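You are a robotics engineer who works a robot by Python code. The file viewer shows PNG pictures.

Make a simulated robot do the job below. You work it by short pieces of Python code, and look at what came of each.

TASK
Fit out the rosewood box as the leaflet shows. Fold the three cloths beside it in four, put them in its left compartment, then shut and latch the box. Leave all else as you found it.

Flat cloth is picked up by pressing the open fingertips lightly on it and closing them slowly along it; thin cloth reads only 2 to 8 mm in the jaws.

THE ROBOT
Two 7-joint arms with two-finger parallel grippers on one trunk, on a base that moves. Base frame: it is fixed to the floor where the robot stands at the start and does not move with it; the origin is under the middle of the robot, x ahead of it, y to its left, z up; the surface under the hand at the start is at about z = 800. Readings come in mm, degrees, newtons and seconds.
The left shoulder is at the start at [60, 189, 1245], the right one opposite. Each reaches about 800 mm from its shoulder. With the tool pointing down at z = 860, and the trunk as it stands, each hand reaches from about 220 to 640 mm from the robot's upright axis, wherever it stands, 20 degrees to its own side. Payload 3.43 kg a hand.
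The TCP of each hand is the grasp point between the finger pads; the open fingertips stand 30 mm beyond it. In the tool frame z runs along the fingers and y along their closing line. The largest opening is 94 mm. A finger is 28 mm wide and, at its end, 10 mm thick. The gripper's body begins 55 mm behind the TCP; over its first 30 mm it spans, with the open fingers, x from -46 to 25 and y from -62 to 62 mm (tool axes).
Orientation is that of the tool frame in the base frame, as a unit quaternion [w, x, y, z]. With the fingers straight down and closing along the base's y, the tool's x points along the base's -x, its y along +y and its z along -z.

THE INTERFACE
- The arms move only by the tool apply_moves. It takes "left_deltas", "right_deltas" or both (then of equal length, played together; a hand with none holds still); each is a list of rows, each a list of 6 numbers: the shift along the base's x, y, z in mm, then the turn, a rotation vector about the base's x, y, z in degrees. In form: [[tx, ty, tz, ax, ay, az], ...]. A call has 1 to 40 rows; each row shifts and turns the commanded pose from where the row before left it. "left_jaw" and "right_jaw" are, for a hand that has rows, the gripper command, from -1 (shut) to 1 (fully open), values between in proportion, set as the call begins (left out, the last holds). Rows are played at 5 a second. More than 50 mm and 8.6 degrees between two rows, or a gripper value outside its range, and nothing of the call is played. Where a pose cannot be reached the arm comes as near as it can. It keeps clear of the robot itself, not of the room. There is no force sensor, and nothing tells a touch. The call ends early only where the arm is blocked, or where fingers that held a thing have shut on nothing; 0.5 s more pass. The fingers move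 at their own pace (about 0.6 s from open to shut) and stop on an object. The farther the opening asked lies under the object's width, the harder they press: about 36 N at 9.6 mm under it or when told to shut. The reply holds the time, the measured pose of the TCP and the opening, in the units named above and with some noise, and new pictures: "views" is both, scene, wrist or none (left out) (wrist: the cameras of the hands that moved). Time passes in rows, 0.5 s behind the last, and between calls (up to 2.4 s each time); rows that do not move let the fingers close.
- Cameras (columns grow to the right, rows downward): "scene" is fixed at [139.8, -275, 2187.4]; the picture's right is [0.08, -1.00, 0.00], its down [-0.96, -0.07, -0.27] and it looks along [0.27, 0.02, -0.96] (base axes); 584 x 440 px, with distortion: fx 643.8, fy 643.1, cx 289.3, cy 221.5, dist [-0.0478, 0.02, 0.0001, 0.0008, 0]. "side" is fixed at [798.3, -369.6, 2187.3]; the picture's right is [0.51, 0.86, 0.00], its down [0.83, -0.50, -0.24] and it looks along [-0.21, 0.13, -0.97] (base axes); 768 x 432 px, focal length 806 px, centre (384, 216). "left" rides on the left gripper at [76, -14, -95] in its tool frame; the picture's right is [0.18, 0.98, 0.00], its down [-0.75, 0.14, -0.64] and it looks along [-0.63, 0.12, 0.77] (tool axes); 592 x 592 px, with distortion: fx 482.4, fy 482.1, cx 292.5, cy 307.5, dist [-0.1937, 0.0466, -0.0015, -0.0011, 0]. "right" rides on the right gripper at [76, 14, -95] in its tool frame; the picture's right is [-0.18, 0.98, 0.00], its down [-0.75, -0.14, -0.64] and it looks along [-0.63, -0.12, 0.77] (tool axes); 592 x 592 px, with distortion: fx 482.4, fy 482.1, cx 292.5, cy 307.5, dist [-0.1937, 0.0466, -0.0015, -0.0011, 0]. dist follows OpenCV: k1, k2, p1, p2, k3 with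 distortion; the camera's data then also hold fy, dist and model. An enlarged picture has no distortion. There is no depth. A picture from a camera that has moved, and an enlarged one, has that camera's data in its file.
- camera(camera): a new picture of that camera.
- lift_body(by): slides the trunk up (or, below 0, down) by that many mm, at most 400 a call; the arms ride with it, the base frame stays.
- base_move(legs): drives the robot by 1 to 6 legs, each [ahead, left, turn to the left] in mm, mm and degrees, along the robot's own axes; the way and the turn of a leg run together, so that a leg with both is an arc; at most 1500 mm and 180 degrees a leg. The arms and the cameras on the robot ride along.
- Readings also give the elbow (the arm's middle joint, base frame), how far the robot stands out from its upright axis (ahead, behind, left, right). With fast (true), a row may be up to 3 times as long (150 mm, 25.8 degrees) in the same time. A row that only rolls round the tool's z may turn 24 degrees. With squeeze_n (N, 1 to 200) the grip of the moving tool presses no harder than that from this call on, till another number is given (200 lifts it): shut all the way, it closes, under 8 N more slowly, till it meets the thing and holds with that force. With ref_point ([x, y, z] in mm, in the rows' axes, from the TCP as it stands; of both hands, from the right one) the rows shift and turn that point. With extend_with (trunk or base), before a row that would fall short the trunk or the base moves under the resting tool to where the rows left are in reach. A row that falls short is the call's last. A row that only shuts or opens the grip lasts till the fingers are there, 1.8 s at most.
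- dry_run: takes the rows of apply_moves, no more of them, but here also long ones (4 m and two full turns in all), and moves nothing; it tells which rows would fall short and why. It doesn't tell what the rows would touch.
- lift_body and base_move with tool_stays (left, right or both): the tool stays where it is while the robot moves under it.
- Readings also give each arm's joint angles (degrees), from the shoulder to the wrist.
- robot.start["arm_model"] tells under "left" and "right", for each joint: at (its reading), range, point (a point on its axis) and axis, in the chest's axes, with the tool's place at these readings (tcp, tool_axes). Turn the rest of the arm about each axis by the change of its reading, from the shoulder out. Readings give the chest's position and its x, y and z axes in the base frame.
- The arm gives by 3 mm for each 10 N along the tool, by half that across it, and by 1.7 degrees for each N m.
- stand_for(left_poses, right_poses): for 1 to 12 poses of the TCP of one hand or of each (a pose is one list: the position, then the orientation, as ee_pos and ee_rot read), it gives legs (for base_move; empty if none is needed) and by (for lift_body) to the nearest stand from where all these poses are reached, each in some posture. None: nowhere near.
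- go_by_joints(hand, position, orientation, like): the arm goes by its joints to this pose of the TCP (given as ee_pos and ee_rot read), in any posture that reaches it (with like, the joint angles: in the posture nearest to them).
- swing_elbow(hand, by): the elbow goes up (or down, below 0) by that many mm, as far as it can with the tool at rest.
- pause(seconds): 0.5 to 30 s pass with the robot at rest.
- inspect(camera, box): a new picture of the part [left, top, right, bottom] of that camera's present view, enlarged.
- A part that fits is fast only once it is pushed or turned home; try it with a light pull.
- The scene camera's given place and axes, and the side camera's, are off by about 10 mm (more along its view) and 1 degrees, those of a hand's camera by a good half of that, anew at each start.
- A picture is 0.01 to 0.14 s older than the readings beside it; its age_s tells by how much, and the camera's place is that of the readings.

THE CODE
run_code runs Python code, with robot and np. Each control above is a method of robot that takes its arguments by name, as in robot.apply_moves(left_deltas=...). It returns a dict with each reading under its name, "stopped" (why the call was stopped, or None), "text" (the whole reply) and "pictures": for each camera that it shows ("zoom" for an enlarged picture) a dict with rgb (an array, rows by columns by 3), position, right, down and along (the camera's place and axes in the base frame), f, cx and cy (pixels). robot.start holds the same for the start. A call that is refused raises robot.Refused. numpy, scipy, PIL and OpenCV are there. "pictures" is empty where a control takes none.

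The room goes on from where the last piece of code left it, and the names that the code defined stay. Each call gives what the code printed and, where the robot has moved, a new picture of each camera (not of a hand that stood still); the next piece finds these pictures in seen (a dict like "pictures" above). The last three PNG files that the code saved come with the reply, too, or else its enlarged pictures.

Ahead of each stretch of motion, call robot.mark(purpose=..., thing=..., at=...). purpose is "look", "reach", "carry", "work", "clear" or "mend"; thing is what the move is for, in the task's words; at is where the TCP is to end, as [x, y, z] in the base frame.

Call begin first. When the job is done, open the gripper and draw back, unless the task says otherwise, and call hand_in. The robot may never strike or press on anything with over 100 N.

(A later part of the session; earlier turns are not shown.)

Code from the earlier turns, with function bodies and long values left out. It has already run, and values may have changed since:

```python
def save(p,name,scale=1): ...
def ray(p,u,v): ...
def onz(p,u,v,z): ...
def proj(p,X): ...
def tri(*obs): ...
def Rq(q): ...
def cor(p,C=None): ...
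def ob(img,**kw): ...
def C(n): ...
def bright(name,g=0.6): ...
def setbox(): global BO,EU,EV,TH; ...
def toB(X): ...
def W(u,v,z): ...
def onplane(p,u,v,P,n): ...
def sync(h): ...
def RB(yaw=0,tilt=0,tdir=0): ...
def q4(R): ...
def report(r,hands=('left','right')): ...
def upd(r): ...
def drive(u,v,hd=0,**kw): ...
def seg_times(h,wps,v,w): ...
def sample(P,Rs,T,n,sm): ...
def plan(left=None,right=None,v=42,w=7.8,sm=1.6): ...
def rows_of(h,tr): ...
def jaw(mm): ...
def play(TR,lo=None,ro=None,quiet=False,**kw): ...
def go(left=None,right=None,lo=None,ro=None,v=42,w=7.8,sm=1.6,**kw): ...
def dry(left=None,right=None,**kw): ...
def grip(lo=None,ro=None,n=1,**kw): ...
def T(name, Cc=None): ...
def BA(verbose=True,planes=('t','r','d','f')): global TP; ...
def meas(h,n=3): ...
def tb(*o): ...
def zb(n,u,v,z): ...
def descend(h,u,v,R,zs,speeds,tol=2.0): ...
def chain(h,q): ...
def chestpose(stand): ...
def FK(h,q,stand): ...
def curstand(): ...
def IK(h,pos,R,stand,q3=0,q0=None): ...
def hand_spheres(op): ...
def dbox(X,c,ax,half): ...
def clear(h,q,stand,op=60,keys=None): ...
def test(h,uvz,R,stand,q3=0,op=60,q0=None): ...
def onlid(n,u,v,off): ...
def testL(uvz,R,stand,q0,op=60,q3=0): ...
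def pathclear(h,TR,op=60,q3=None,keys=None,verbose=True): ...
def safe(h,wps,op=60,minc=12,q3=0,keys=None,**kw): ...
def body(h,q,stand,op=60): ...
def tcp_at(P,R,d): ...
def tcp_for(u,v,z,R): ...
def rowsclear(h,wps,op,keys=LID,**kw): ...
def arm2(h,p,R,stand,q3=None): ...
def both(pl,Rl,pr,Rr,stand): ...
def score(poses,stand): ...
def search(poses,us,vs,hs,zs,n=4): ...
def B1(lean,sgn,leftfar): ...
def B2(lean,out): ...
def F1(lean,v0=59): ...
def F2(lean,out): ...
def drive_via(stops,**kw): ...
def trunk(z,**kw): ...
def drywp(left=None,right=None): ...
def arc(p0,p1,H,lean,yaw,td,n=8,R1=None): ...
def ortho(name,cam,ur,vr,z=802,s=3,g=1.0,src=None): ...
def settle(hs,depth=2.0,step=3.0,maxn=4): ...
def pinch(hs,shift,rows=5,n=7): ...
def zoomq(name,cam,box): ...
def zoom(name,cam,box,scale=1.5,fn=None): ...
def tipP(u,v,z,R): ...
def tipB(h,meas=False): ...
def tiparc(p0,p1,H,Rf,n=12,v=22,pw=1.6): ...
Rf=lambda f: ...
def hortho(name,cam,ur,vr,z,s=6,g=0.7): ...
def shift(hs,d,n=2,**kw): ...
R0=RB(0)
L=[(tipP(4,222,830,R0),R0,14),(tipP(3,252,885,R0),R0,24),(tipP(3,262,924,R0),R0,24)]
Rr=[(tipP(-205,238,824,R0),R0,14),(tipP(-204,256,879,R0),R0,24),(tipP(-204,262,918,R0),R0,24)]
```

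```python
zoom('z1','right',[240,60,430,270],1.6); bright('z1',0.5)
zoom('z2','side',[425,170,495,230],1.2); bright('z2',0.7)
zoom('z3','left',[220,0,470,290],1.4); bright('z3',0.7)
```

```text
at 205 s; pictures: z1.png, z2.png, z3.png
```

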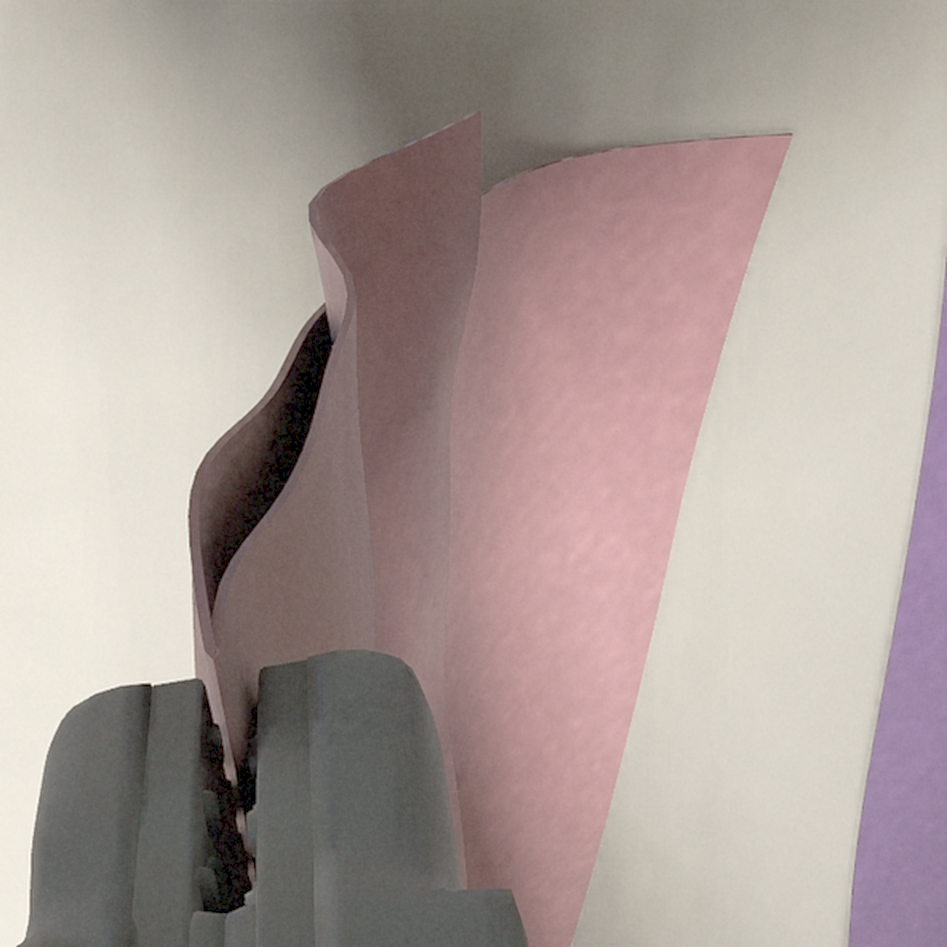

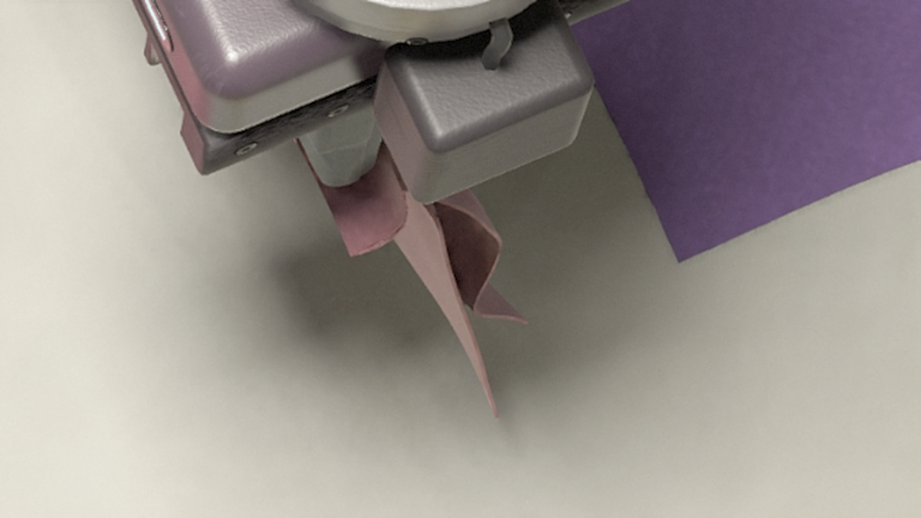

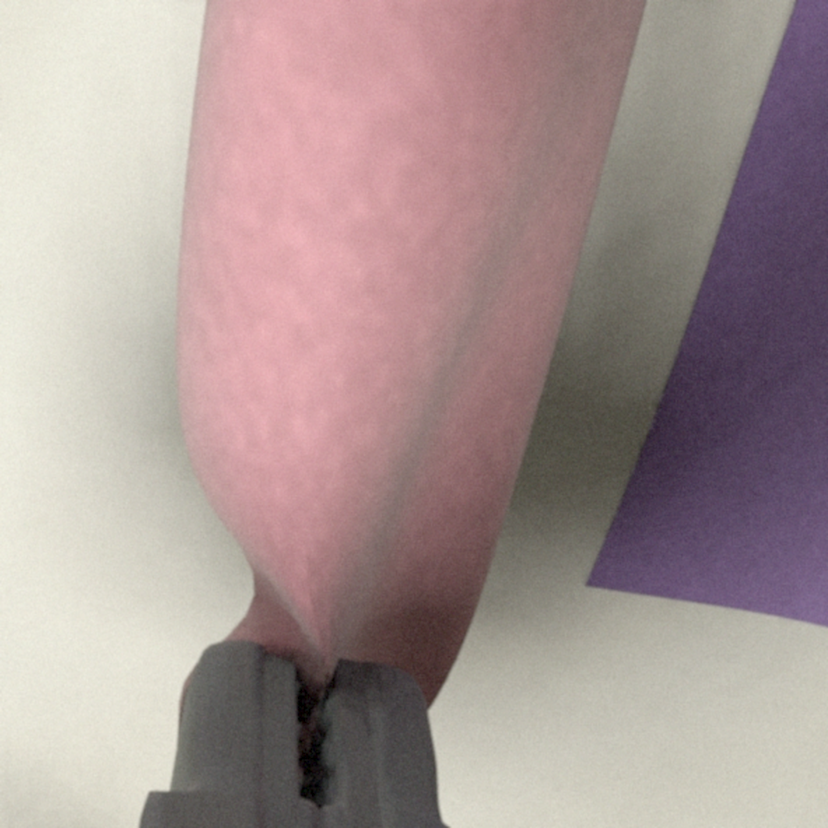

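```python
print('bottom near corner',zb('z1',792,134,801))
for z in (815,825,835,845,855): print('top near corner',z,zb('z1',481,112,z), ' hinge',zb('z1',311,210,z+20))
for z in (880,890,900): print('old crease',z,zb('z1',192,490,z))
for px,py in ((720,370),(660,600),(572,945)): print('bottom edge',zb('z1',px,py,801))
for z in (810,820,830): print('far bottom corner',z,zb('z2',497,415,z),' far top corner',zb('z2',527,322,z+10))
zoom('z4','side',[385,65,450,135],1.2); bright('z4',0.7)
zoom('z5','scene',[165,270,215,335],1.6); bright('z5',0.6)
```

```text
bottom near corner [-209.1  320.4  801. ]
top near corner 815 [-220.9  286.7  815. ]  hinge [-220.4  268.9  835. ]
top near corner 825 [-223.5  286.2  825. ]  hinge [-223.3  269.2  845. ]
top near corner 835 [-226.2  285.7  835. ]  hinge [-226.3  269.6  855. ]
top near corner 845 [-228.8  285.2  845. ]  hinge [-229.2  269.9  865. ]
top near corner 855 [-231.5  284.7  855. ]  hinge [-232.1  270.3  875. ]
old crease 880 [-214.1  257.5  880. ]
old crease 890 [-218.3  258.7  890. ]
old crease 900 [-222.5  259.9  900. ]
bottom edge [-184.6  311.9  801. ]
bottom edge [-156.5  303.4  801. ]
bottom edge [-104.7  288.2  801. ]
far bottom corner 810 [ 47.5 283.7 810. ]  far top corner [ 34.1 295.6 820. ]
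far bottom corner 820 [ 49.4 281.7 820. ]  far top corner [ 36.1 293.5 830. ]
far bottom corner 830 [ 51.4 279.8 830. ]  far top corner [ 38.2 291.4 840. ]
at 205 s; pictures: z4.png, z5.png
```

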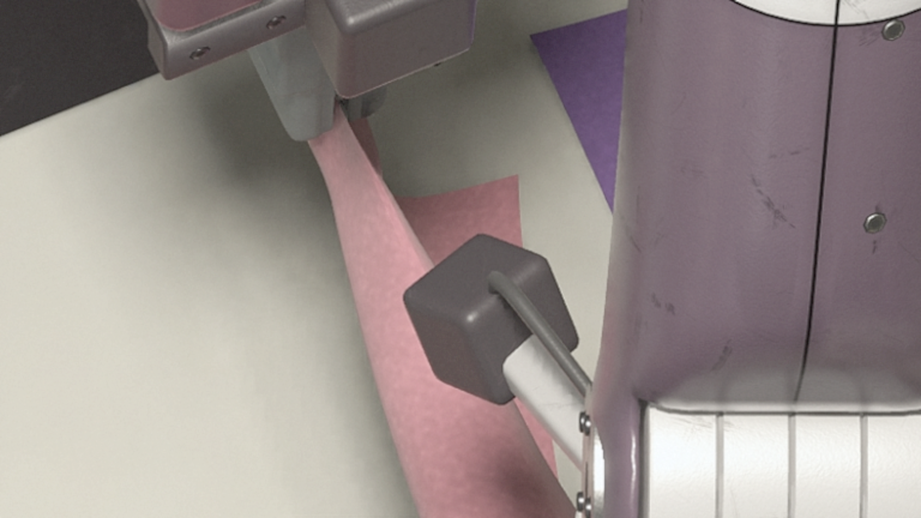

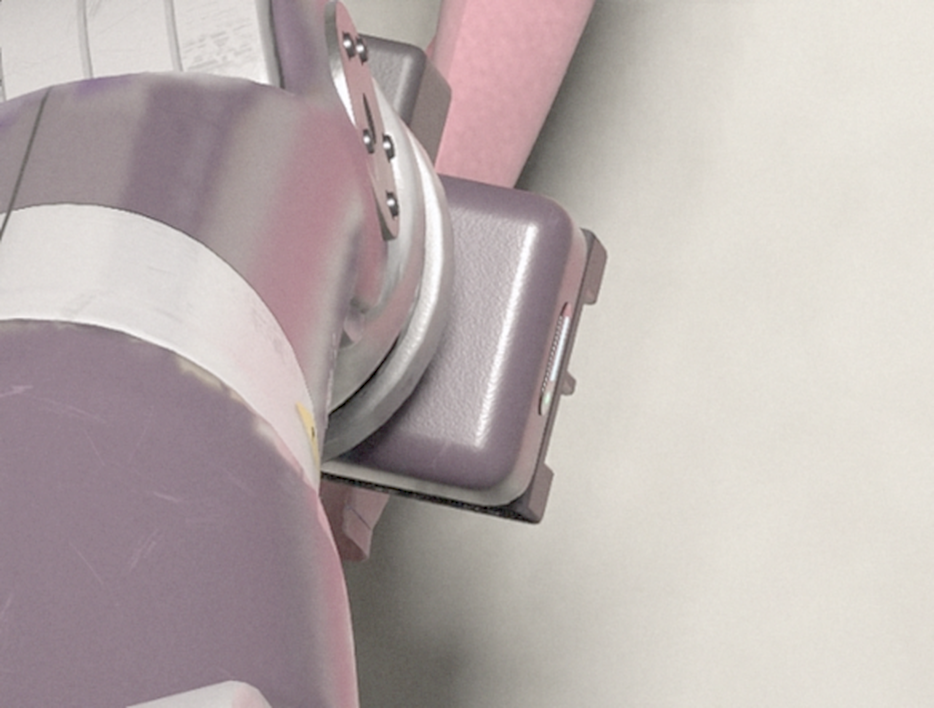

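```python
L=[(tipP(8,280,922,R0),R0,14),(tipP(13,291,910,R0),R0,12)]
Rr=[(tipP(-199,280,903,R0),R0,14),(tipP(-194,292,884,R0),R0,12)]
if drywp(left=L,right=Rr):
    robot.mark(purpose='mend',thing='pink cloth',at=[float(x) for x in tipP(13,230,830,R0)])
    go(left=L,right=Rr,sm=1.0)
    zoom('z1','right',[200,40,450,290],1.6); bright('z1',0.5)
    zoom('z2','side',[435,165,505,225],1.2); bright('z2',0.7)
```

```text
every row is in reach
left B [ 13.7 290.8 939.3] err [ 0.7 -0.3 -0.7] [ 0.   0.  -0.1] open 3.0 q [ 8.2 34.5 28.1 87.  -0.2 30.3 19. ] elbowB [-146.8  344.4 1360.9]
right B [-193.8  291.7  913.8] err [ 0.2 -0.3 -0.2] [-0.  -0.1  0.1] open 2.1 q [-56.8  36.6  31.   85.   -0.1  27.2  29.7] elbowB [-330.6  214.  1344.1]
t 206.4 baseB [-519.6  282. ] -27.0 chest z 1188.0
at 207 s; pictures: scene, right, left, side, z1.png, z2.png
```

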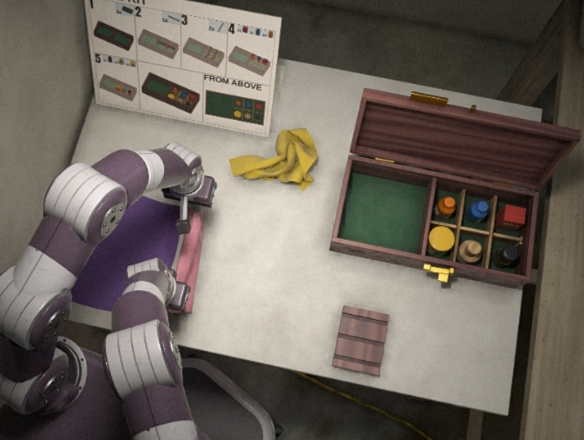

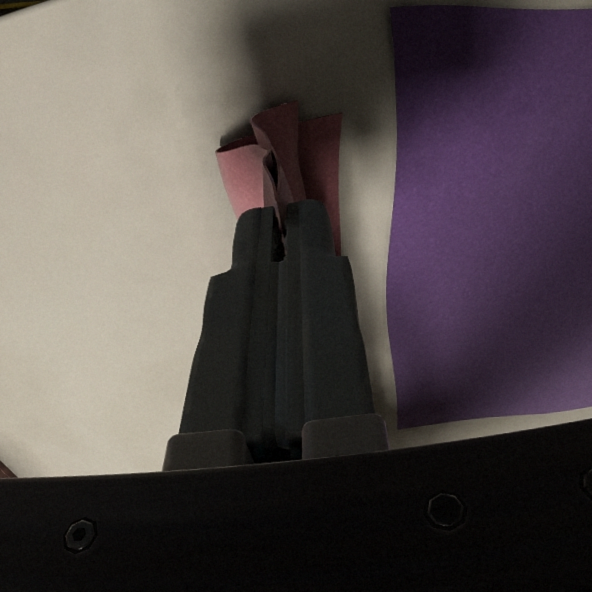

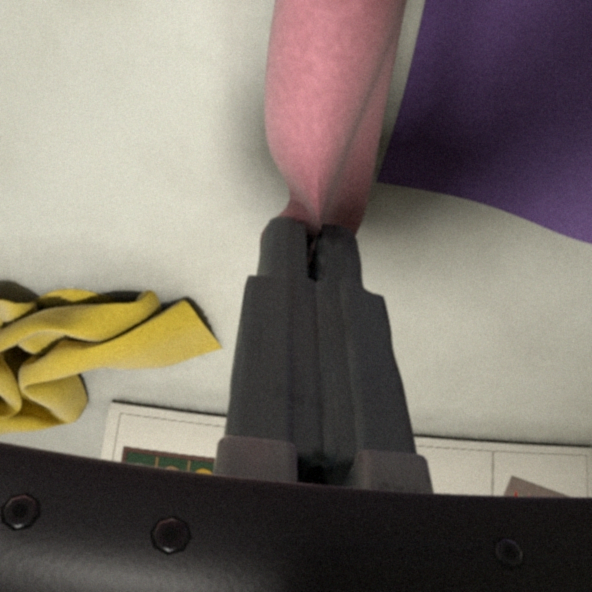

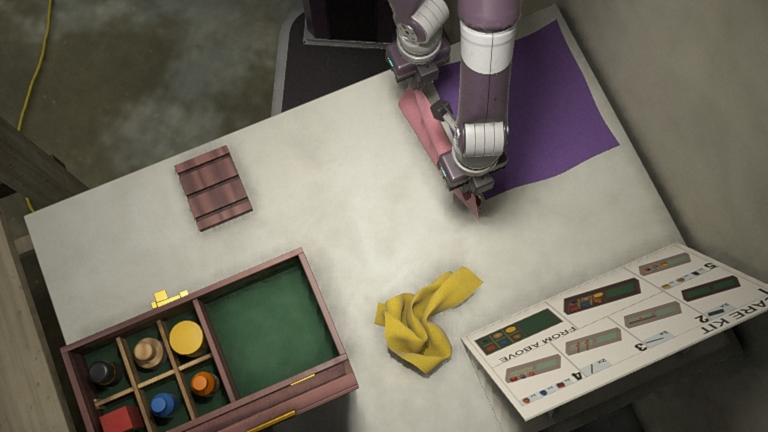

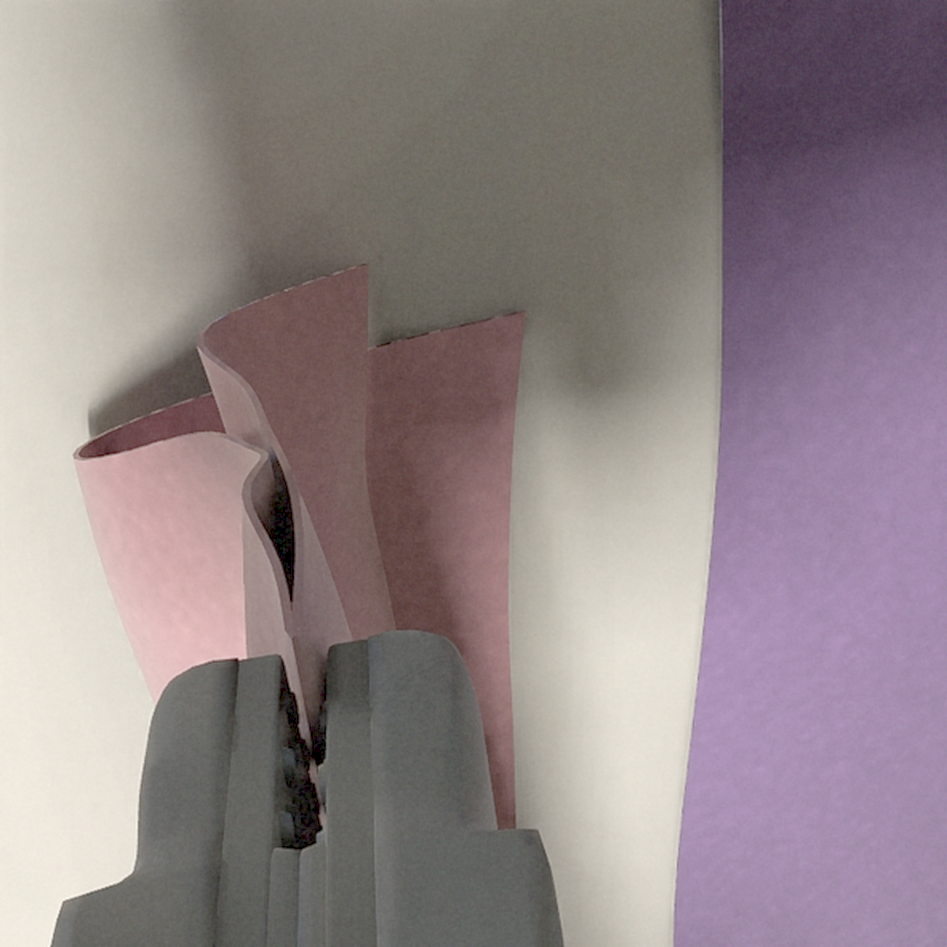

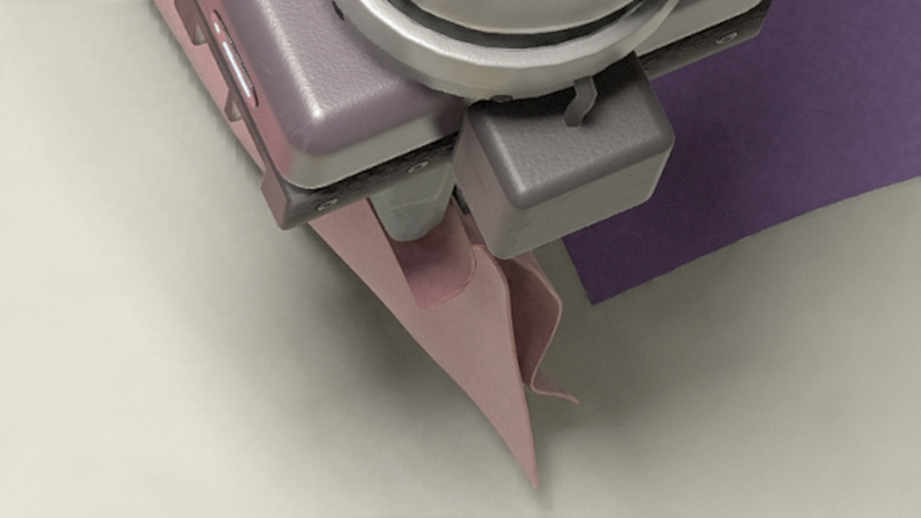

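```python
print('bottom near corner',zb('z1',525,312,801))
for z in (802,806,812): print('top near corner',z,zb('z1',368,265,z), ' hinge',zb('z1',200,345,z+16))
print('belly',zb('z1',75,455,812))
for z in (801,810): print('far bottom corner',z,zb('z2',535,487,z),' far top corner',zb('z2',579,402,z+15))
```

```text
bottom near corner [-201.9  315.4  801. ]
top near corner 802 [-210.5  298.4  802. ]  hinge [-210.2  279.8  818. ]
top near corner 806 [-211.6  298.5  806. ]  hinge [-211.5  280.3  822. ]
top near corner 812 [-213.4  298.7  812. ]  hinge [-213.4  281.2  828. ]
belly [-198.6  261.7  812. ]
far bottom corner 801 [ 61.5 306.4 801. ]  far top corner [ 51.6 319.1 816. ]
far bottom corner 810 [ 63.1 304.5 810. ]  far top corner [ 53.3 317.1 825. ]
at 207 s; pictures: none, as the robot has not moved
```

```python
L=[(tipP(15,292,911,R0),R0,3),(tipP(15,270,878,R0),R0,16),(tipP(15,240,848,R0),R0,16),(tipP(15,222,832,R0),R0,12)]
Rr=[(tipP(-192,304,887,R0),R0,9),(tipP(-192,280,858,R0),R0,16),(tipP(-192,246,836,R0),R0,16),(tipP(-192,226,825,R0),R0,12)]
if drywp(left=L,right=Rr):
    go(left=L,right=Rr,sm=0.8)
    zoom('z1','right',[150,40,592,330],1.6); bright('z1',0.55)
    ortho('o1','side',(-290,100),(120,400),s=3)
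    ortho('o2','scene',(-290,100),(120,400),s=3)
```

```text
every row is in reach
left B [ 15.2 221.2 861.5] err [ 0.1 -0.8 -0.5] [-0.2  0.1 -0.1] open 3.0 q [-0.1 50.2 27.2 74.5  0.3 27.8 26.9] elbowB [-126.5  293.9 1290.9]
right B [-191.9  225.6  854.8] err [ 0.  -0.4 -0.2] [ 0.1 -0.   0.2] open 2.1 q [-48.1  41.7  35.8  84.9   0.   17.6  20.8] elbowB [-302.2  183.6 1307.9]
t 209.2 baseB [-519.6  282.1] -27.0 chest z 1188.0
at 209 s; pictures: scene, right, left, side, z1.png, o1.png, o2.png
```

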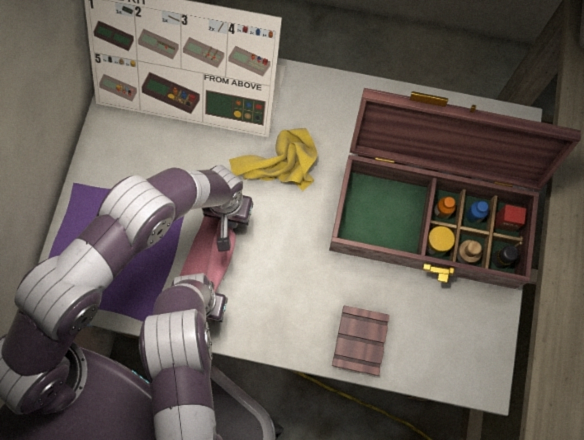

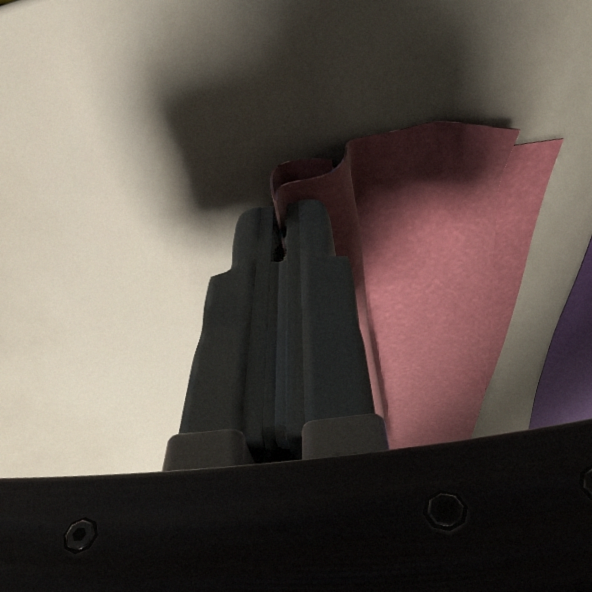

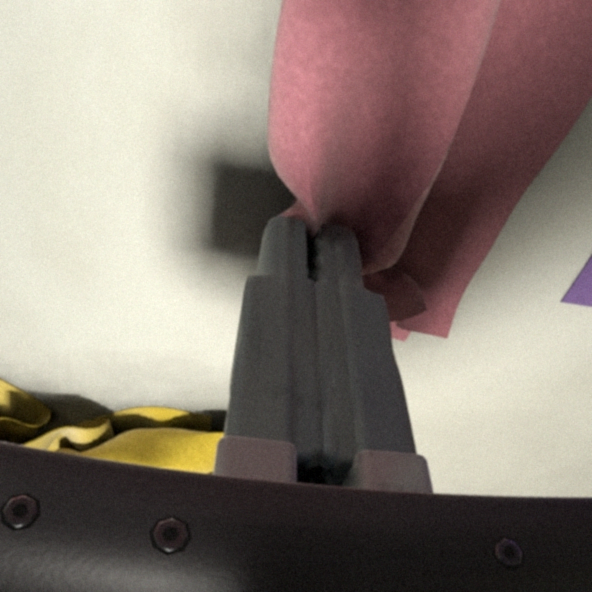

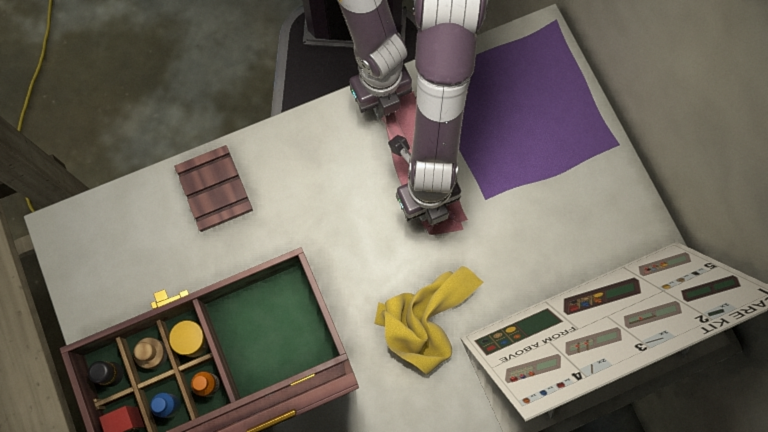

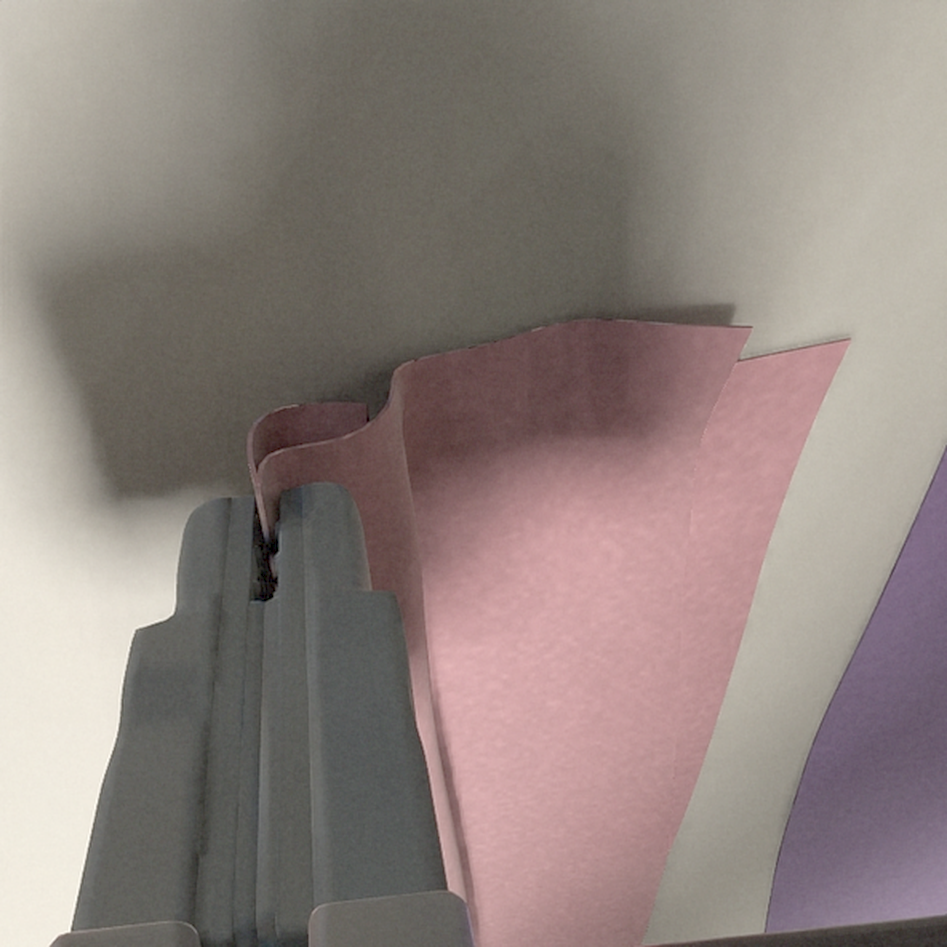

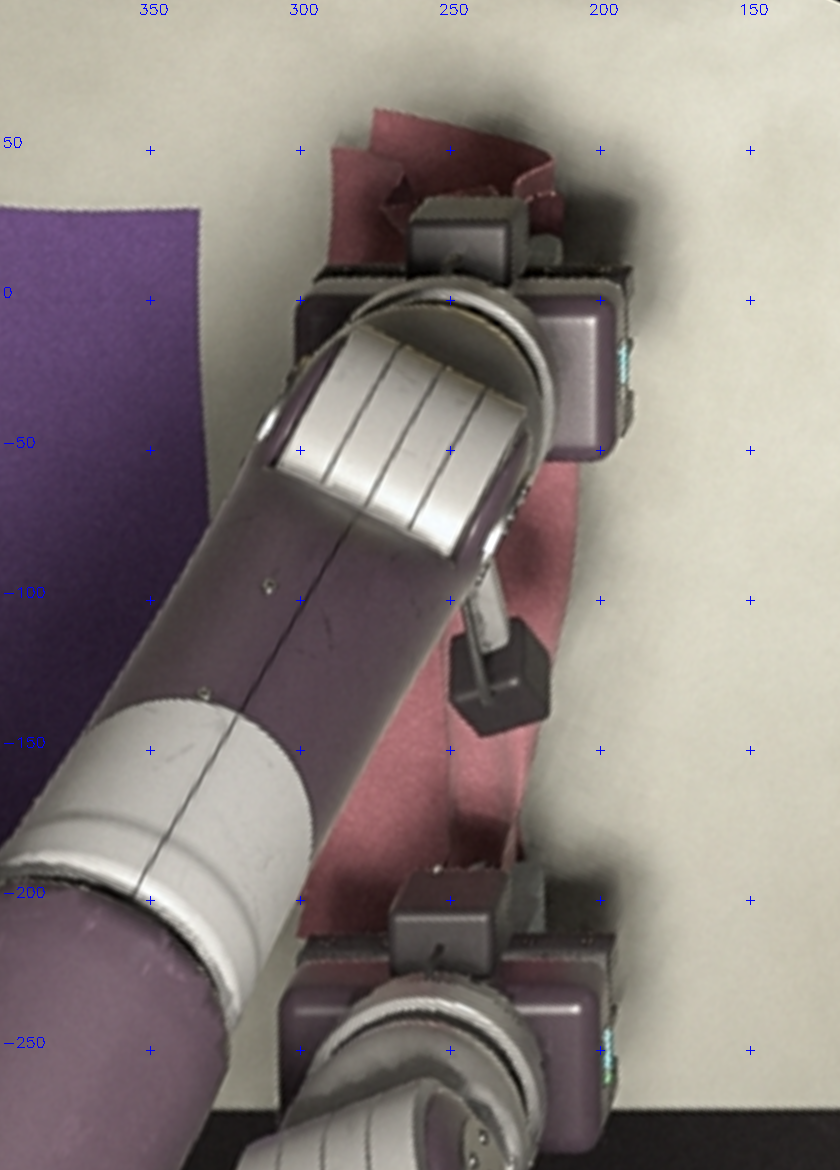

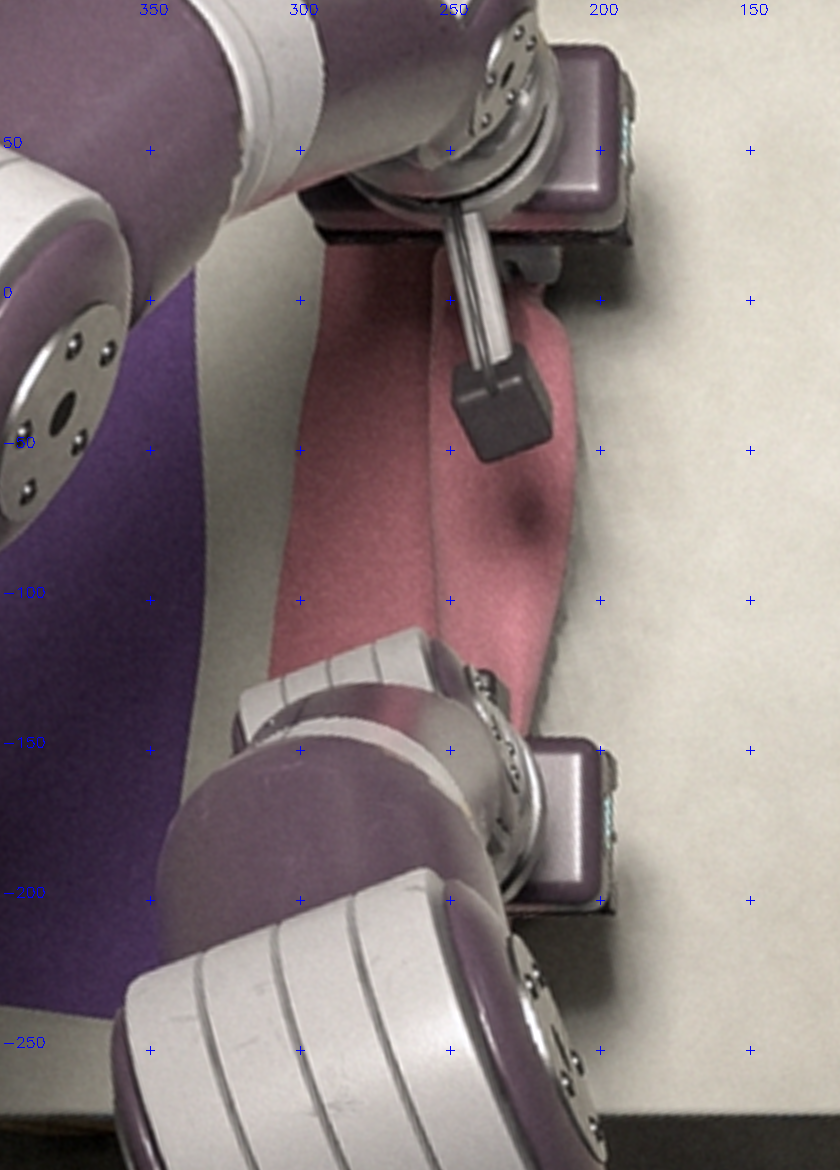

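```python
zoom('z1','right',[255,120,395,260],1.6); bright('z1',0.45)
zoom('z2','side',[415,185,480,245],1.2); bright('z2',0.6)
zoom('z3','left',[260,130,510,380],1.4); bright('z3',0.6)
```

```text
at 209 s; pictures: z1.png, z2.png, z3.png
```

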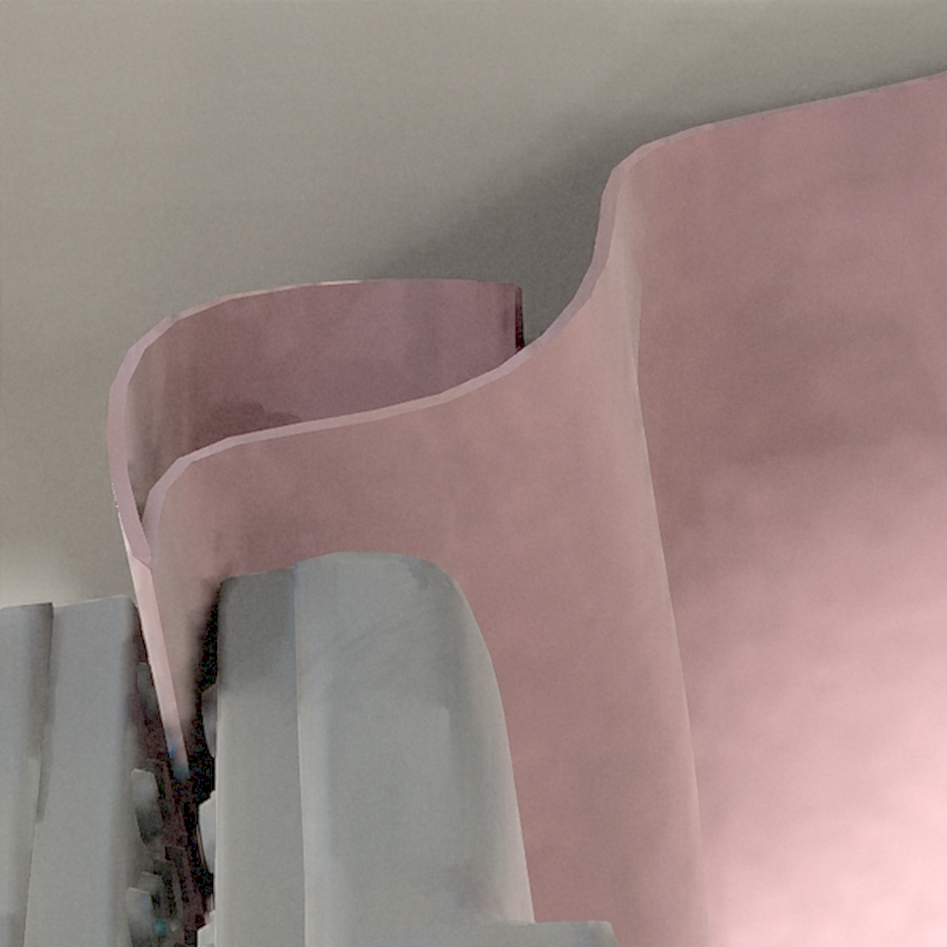

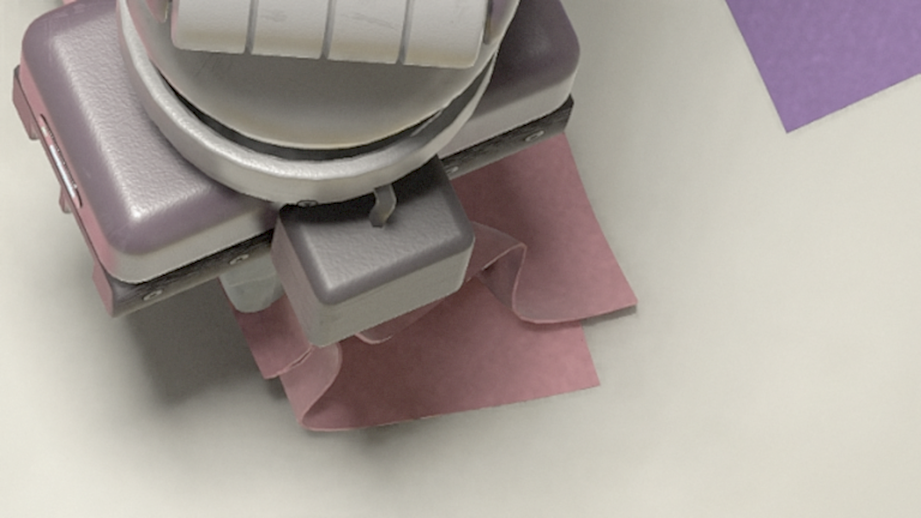

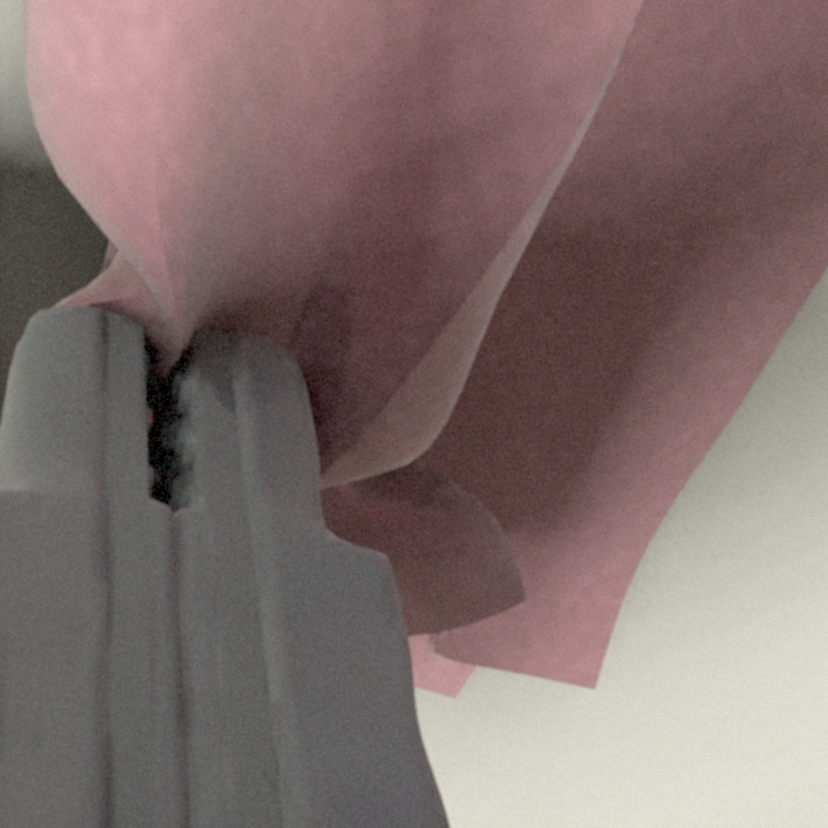

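```python
L=[(tipP(13,200,831,R0),R0,14),(tipP(11,180,826,R0),R0,10)]
Rr=[(tipP(-192,218,824,R0),R0,5),(tipP(-192,212,820,R0),R0,3)]
if drywp(left=L,right=Rr):
    robot.mark(purpose='mend',thing='pink cloth',at=[float(x) for x in L[-1][0]])
    go(left=L,right=Rr,sm=0.8)
    zoom('z1','right',[150,40,592,330],1.6); bright('z1',0.55)
    ortho('o1','side',(-290,100),(120,400),s=3)
    ortho('o2','scene',(-290,100),(120,400),s=3)
```

```text
every row is in reach
left B [ 10.6 180.  855.9] err [-0.4  0.1 -0.1] [-0.1  0.1 -0.1] open 3.0 q [-4.9 54.  25.1 70.1  0.2 30.6 31.9] elbowB [-133.4  269.6 1277.2]
right B [-192.   211.8  849.4] err [-0.1 -0.2 -0.6] [ 0.1 -0.   0.1] open 2.1 q [-46.1  41.9  36.4  85.1   0.1  16.5  18.8] elbowB [-298.2  176.3 1305. ]
t 210.7 baseB [-519.6  282.1] -27.0 chest z 1188.0
at 211 s; pictures: scene, right, left, side, z1.png, o1.png, o2.png
```

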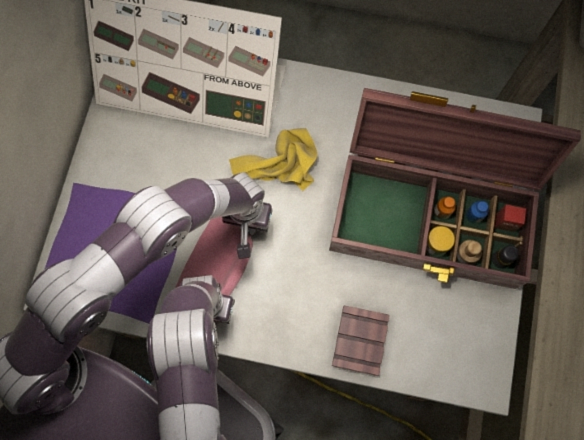

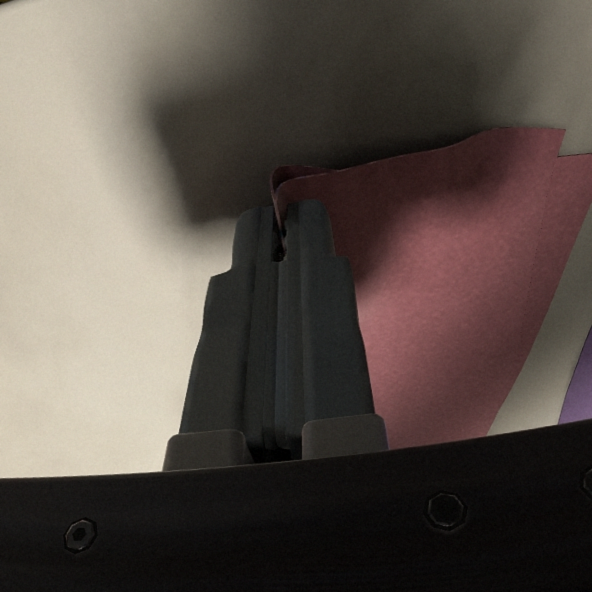

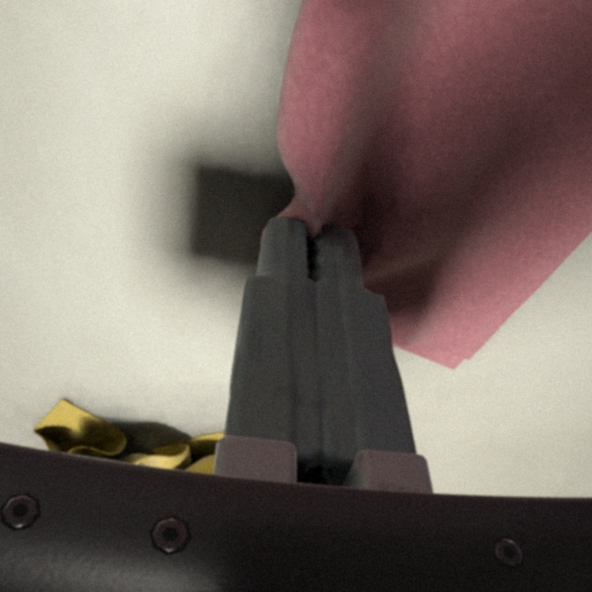

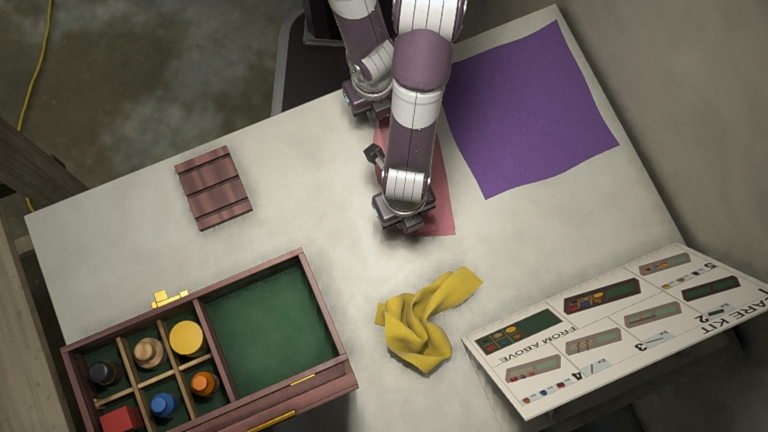

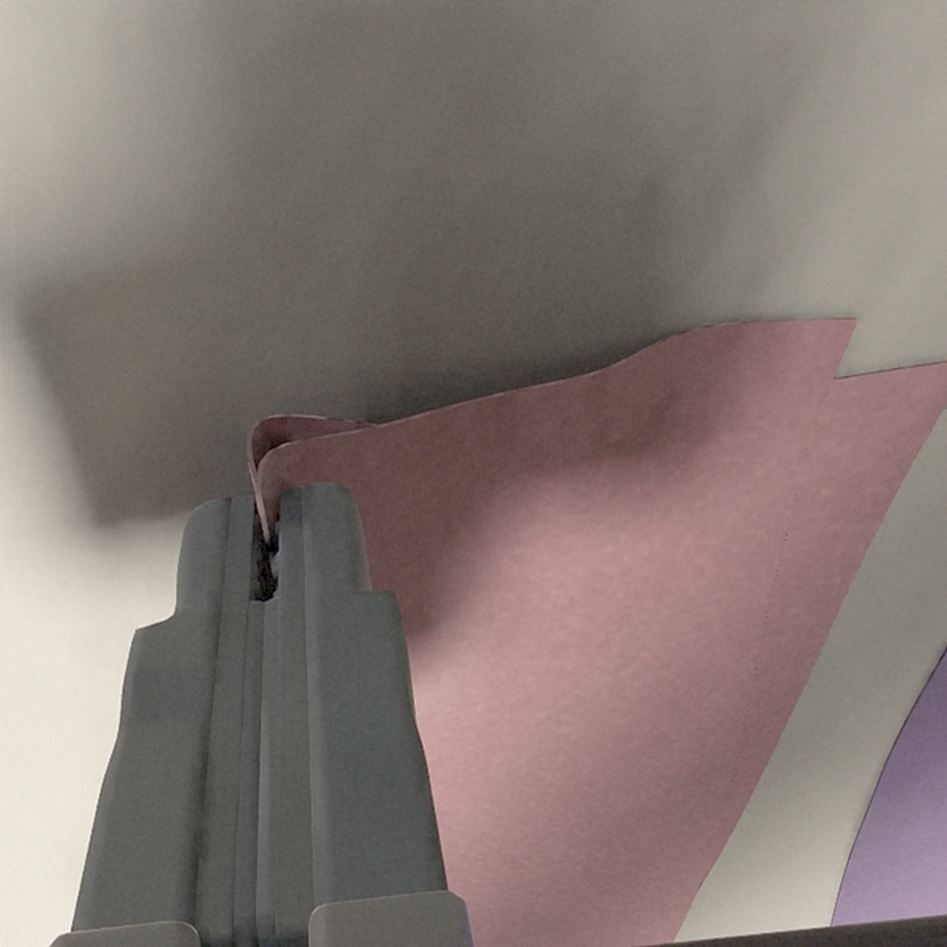

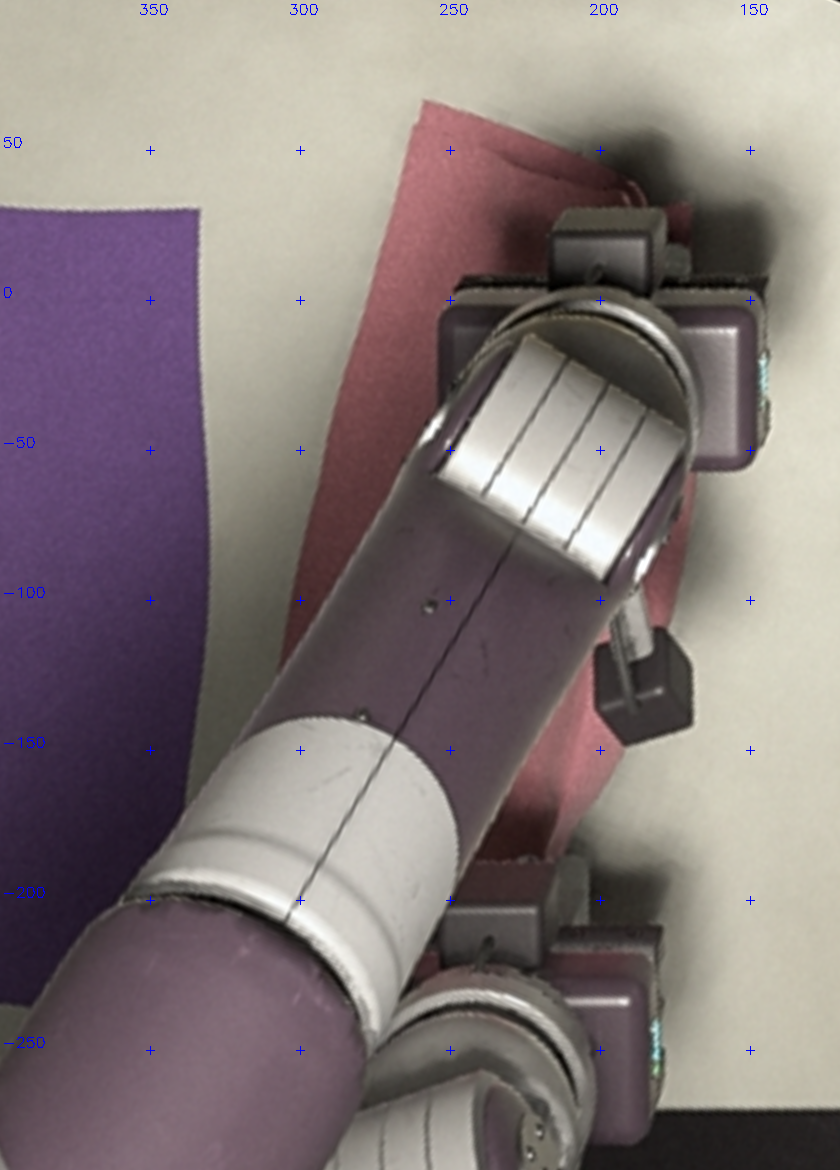

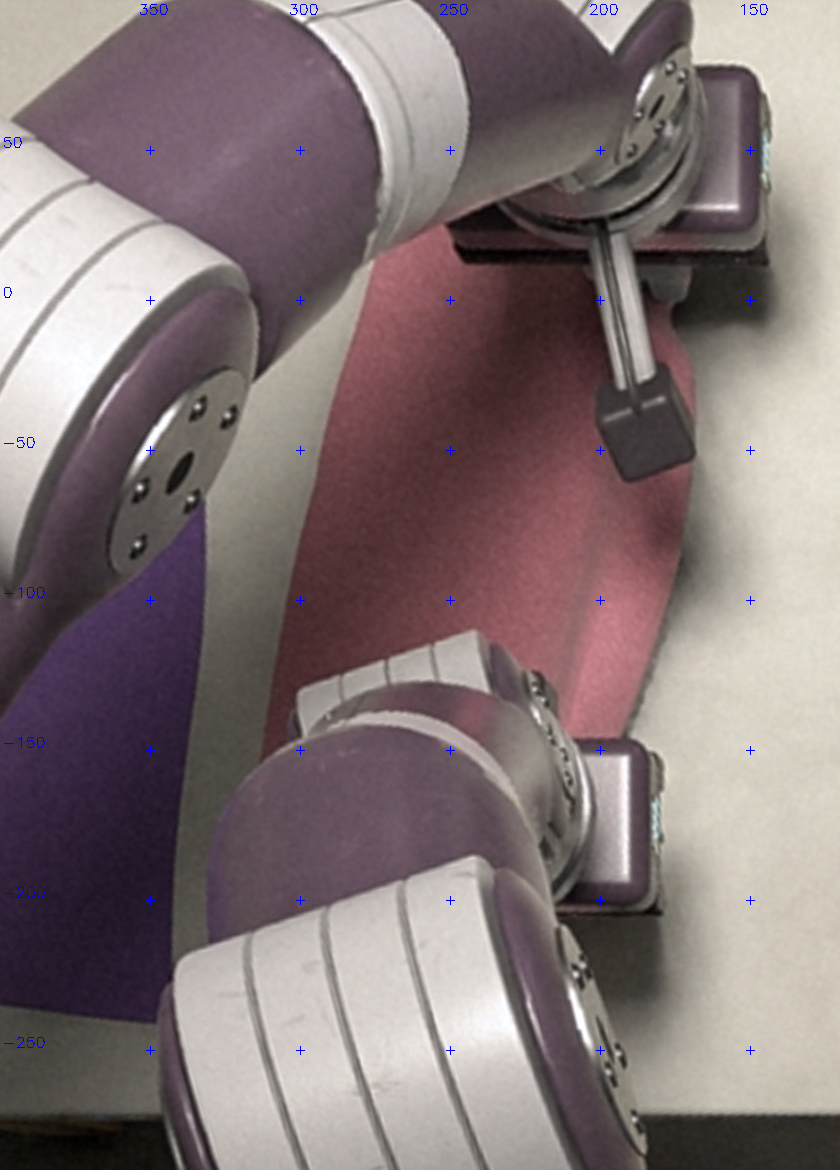

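```python
L=[(tipP(11,178,829,R0),R0,1.5),(tipP(11,176,850,R0),R0,12),(tipP(16,205,892,R0),R0,26)]
Rr=[(tipP(-192,210,823,R0),R0,1.5),(tipP(-192,208,844,R0),R0,12),(tipP(-190,235,886,R0),R0,26)]
robot.mark(purpose='clear',thing='pink cloth',at=[float(x) for x in L[-1][0]])
go(left=L,right=Rr,lo=50,ro=50,sm=0.8,squeeze_n=25)
ortho('o1','side',(-290,100),(120,400),s=3)
ortho('o2','scene',(-290,100),(120,400),s=3)
```

```text
left B [ 16.2 205.3 921.5] err [ 0.3  0.3 -0.5] [-0.3  0.3 -0.1] open 49.7 q [-1.8 43.2 25.  77.2  0.6 34.6 28.3] elbowB [-144.8  294.1 1331. ]
right B [-190.3  234.8  915.7] err [-0.4 -0.2 -0.3] [0.  0.1 0.1] open 49.9 q [-49.3  33.   33.2  89.5   0.   24.3  22.1] elbowB [-324.9  180.8 1354.1]
t 213.0 baseB [-519.6  282.1] -27.0 chest z 1188.0
at 213 s; pictures: scene, right, left, side, o1.png, o2.png
```

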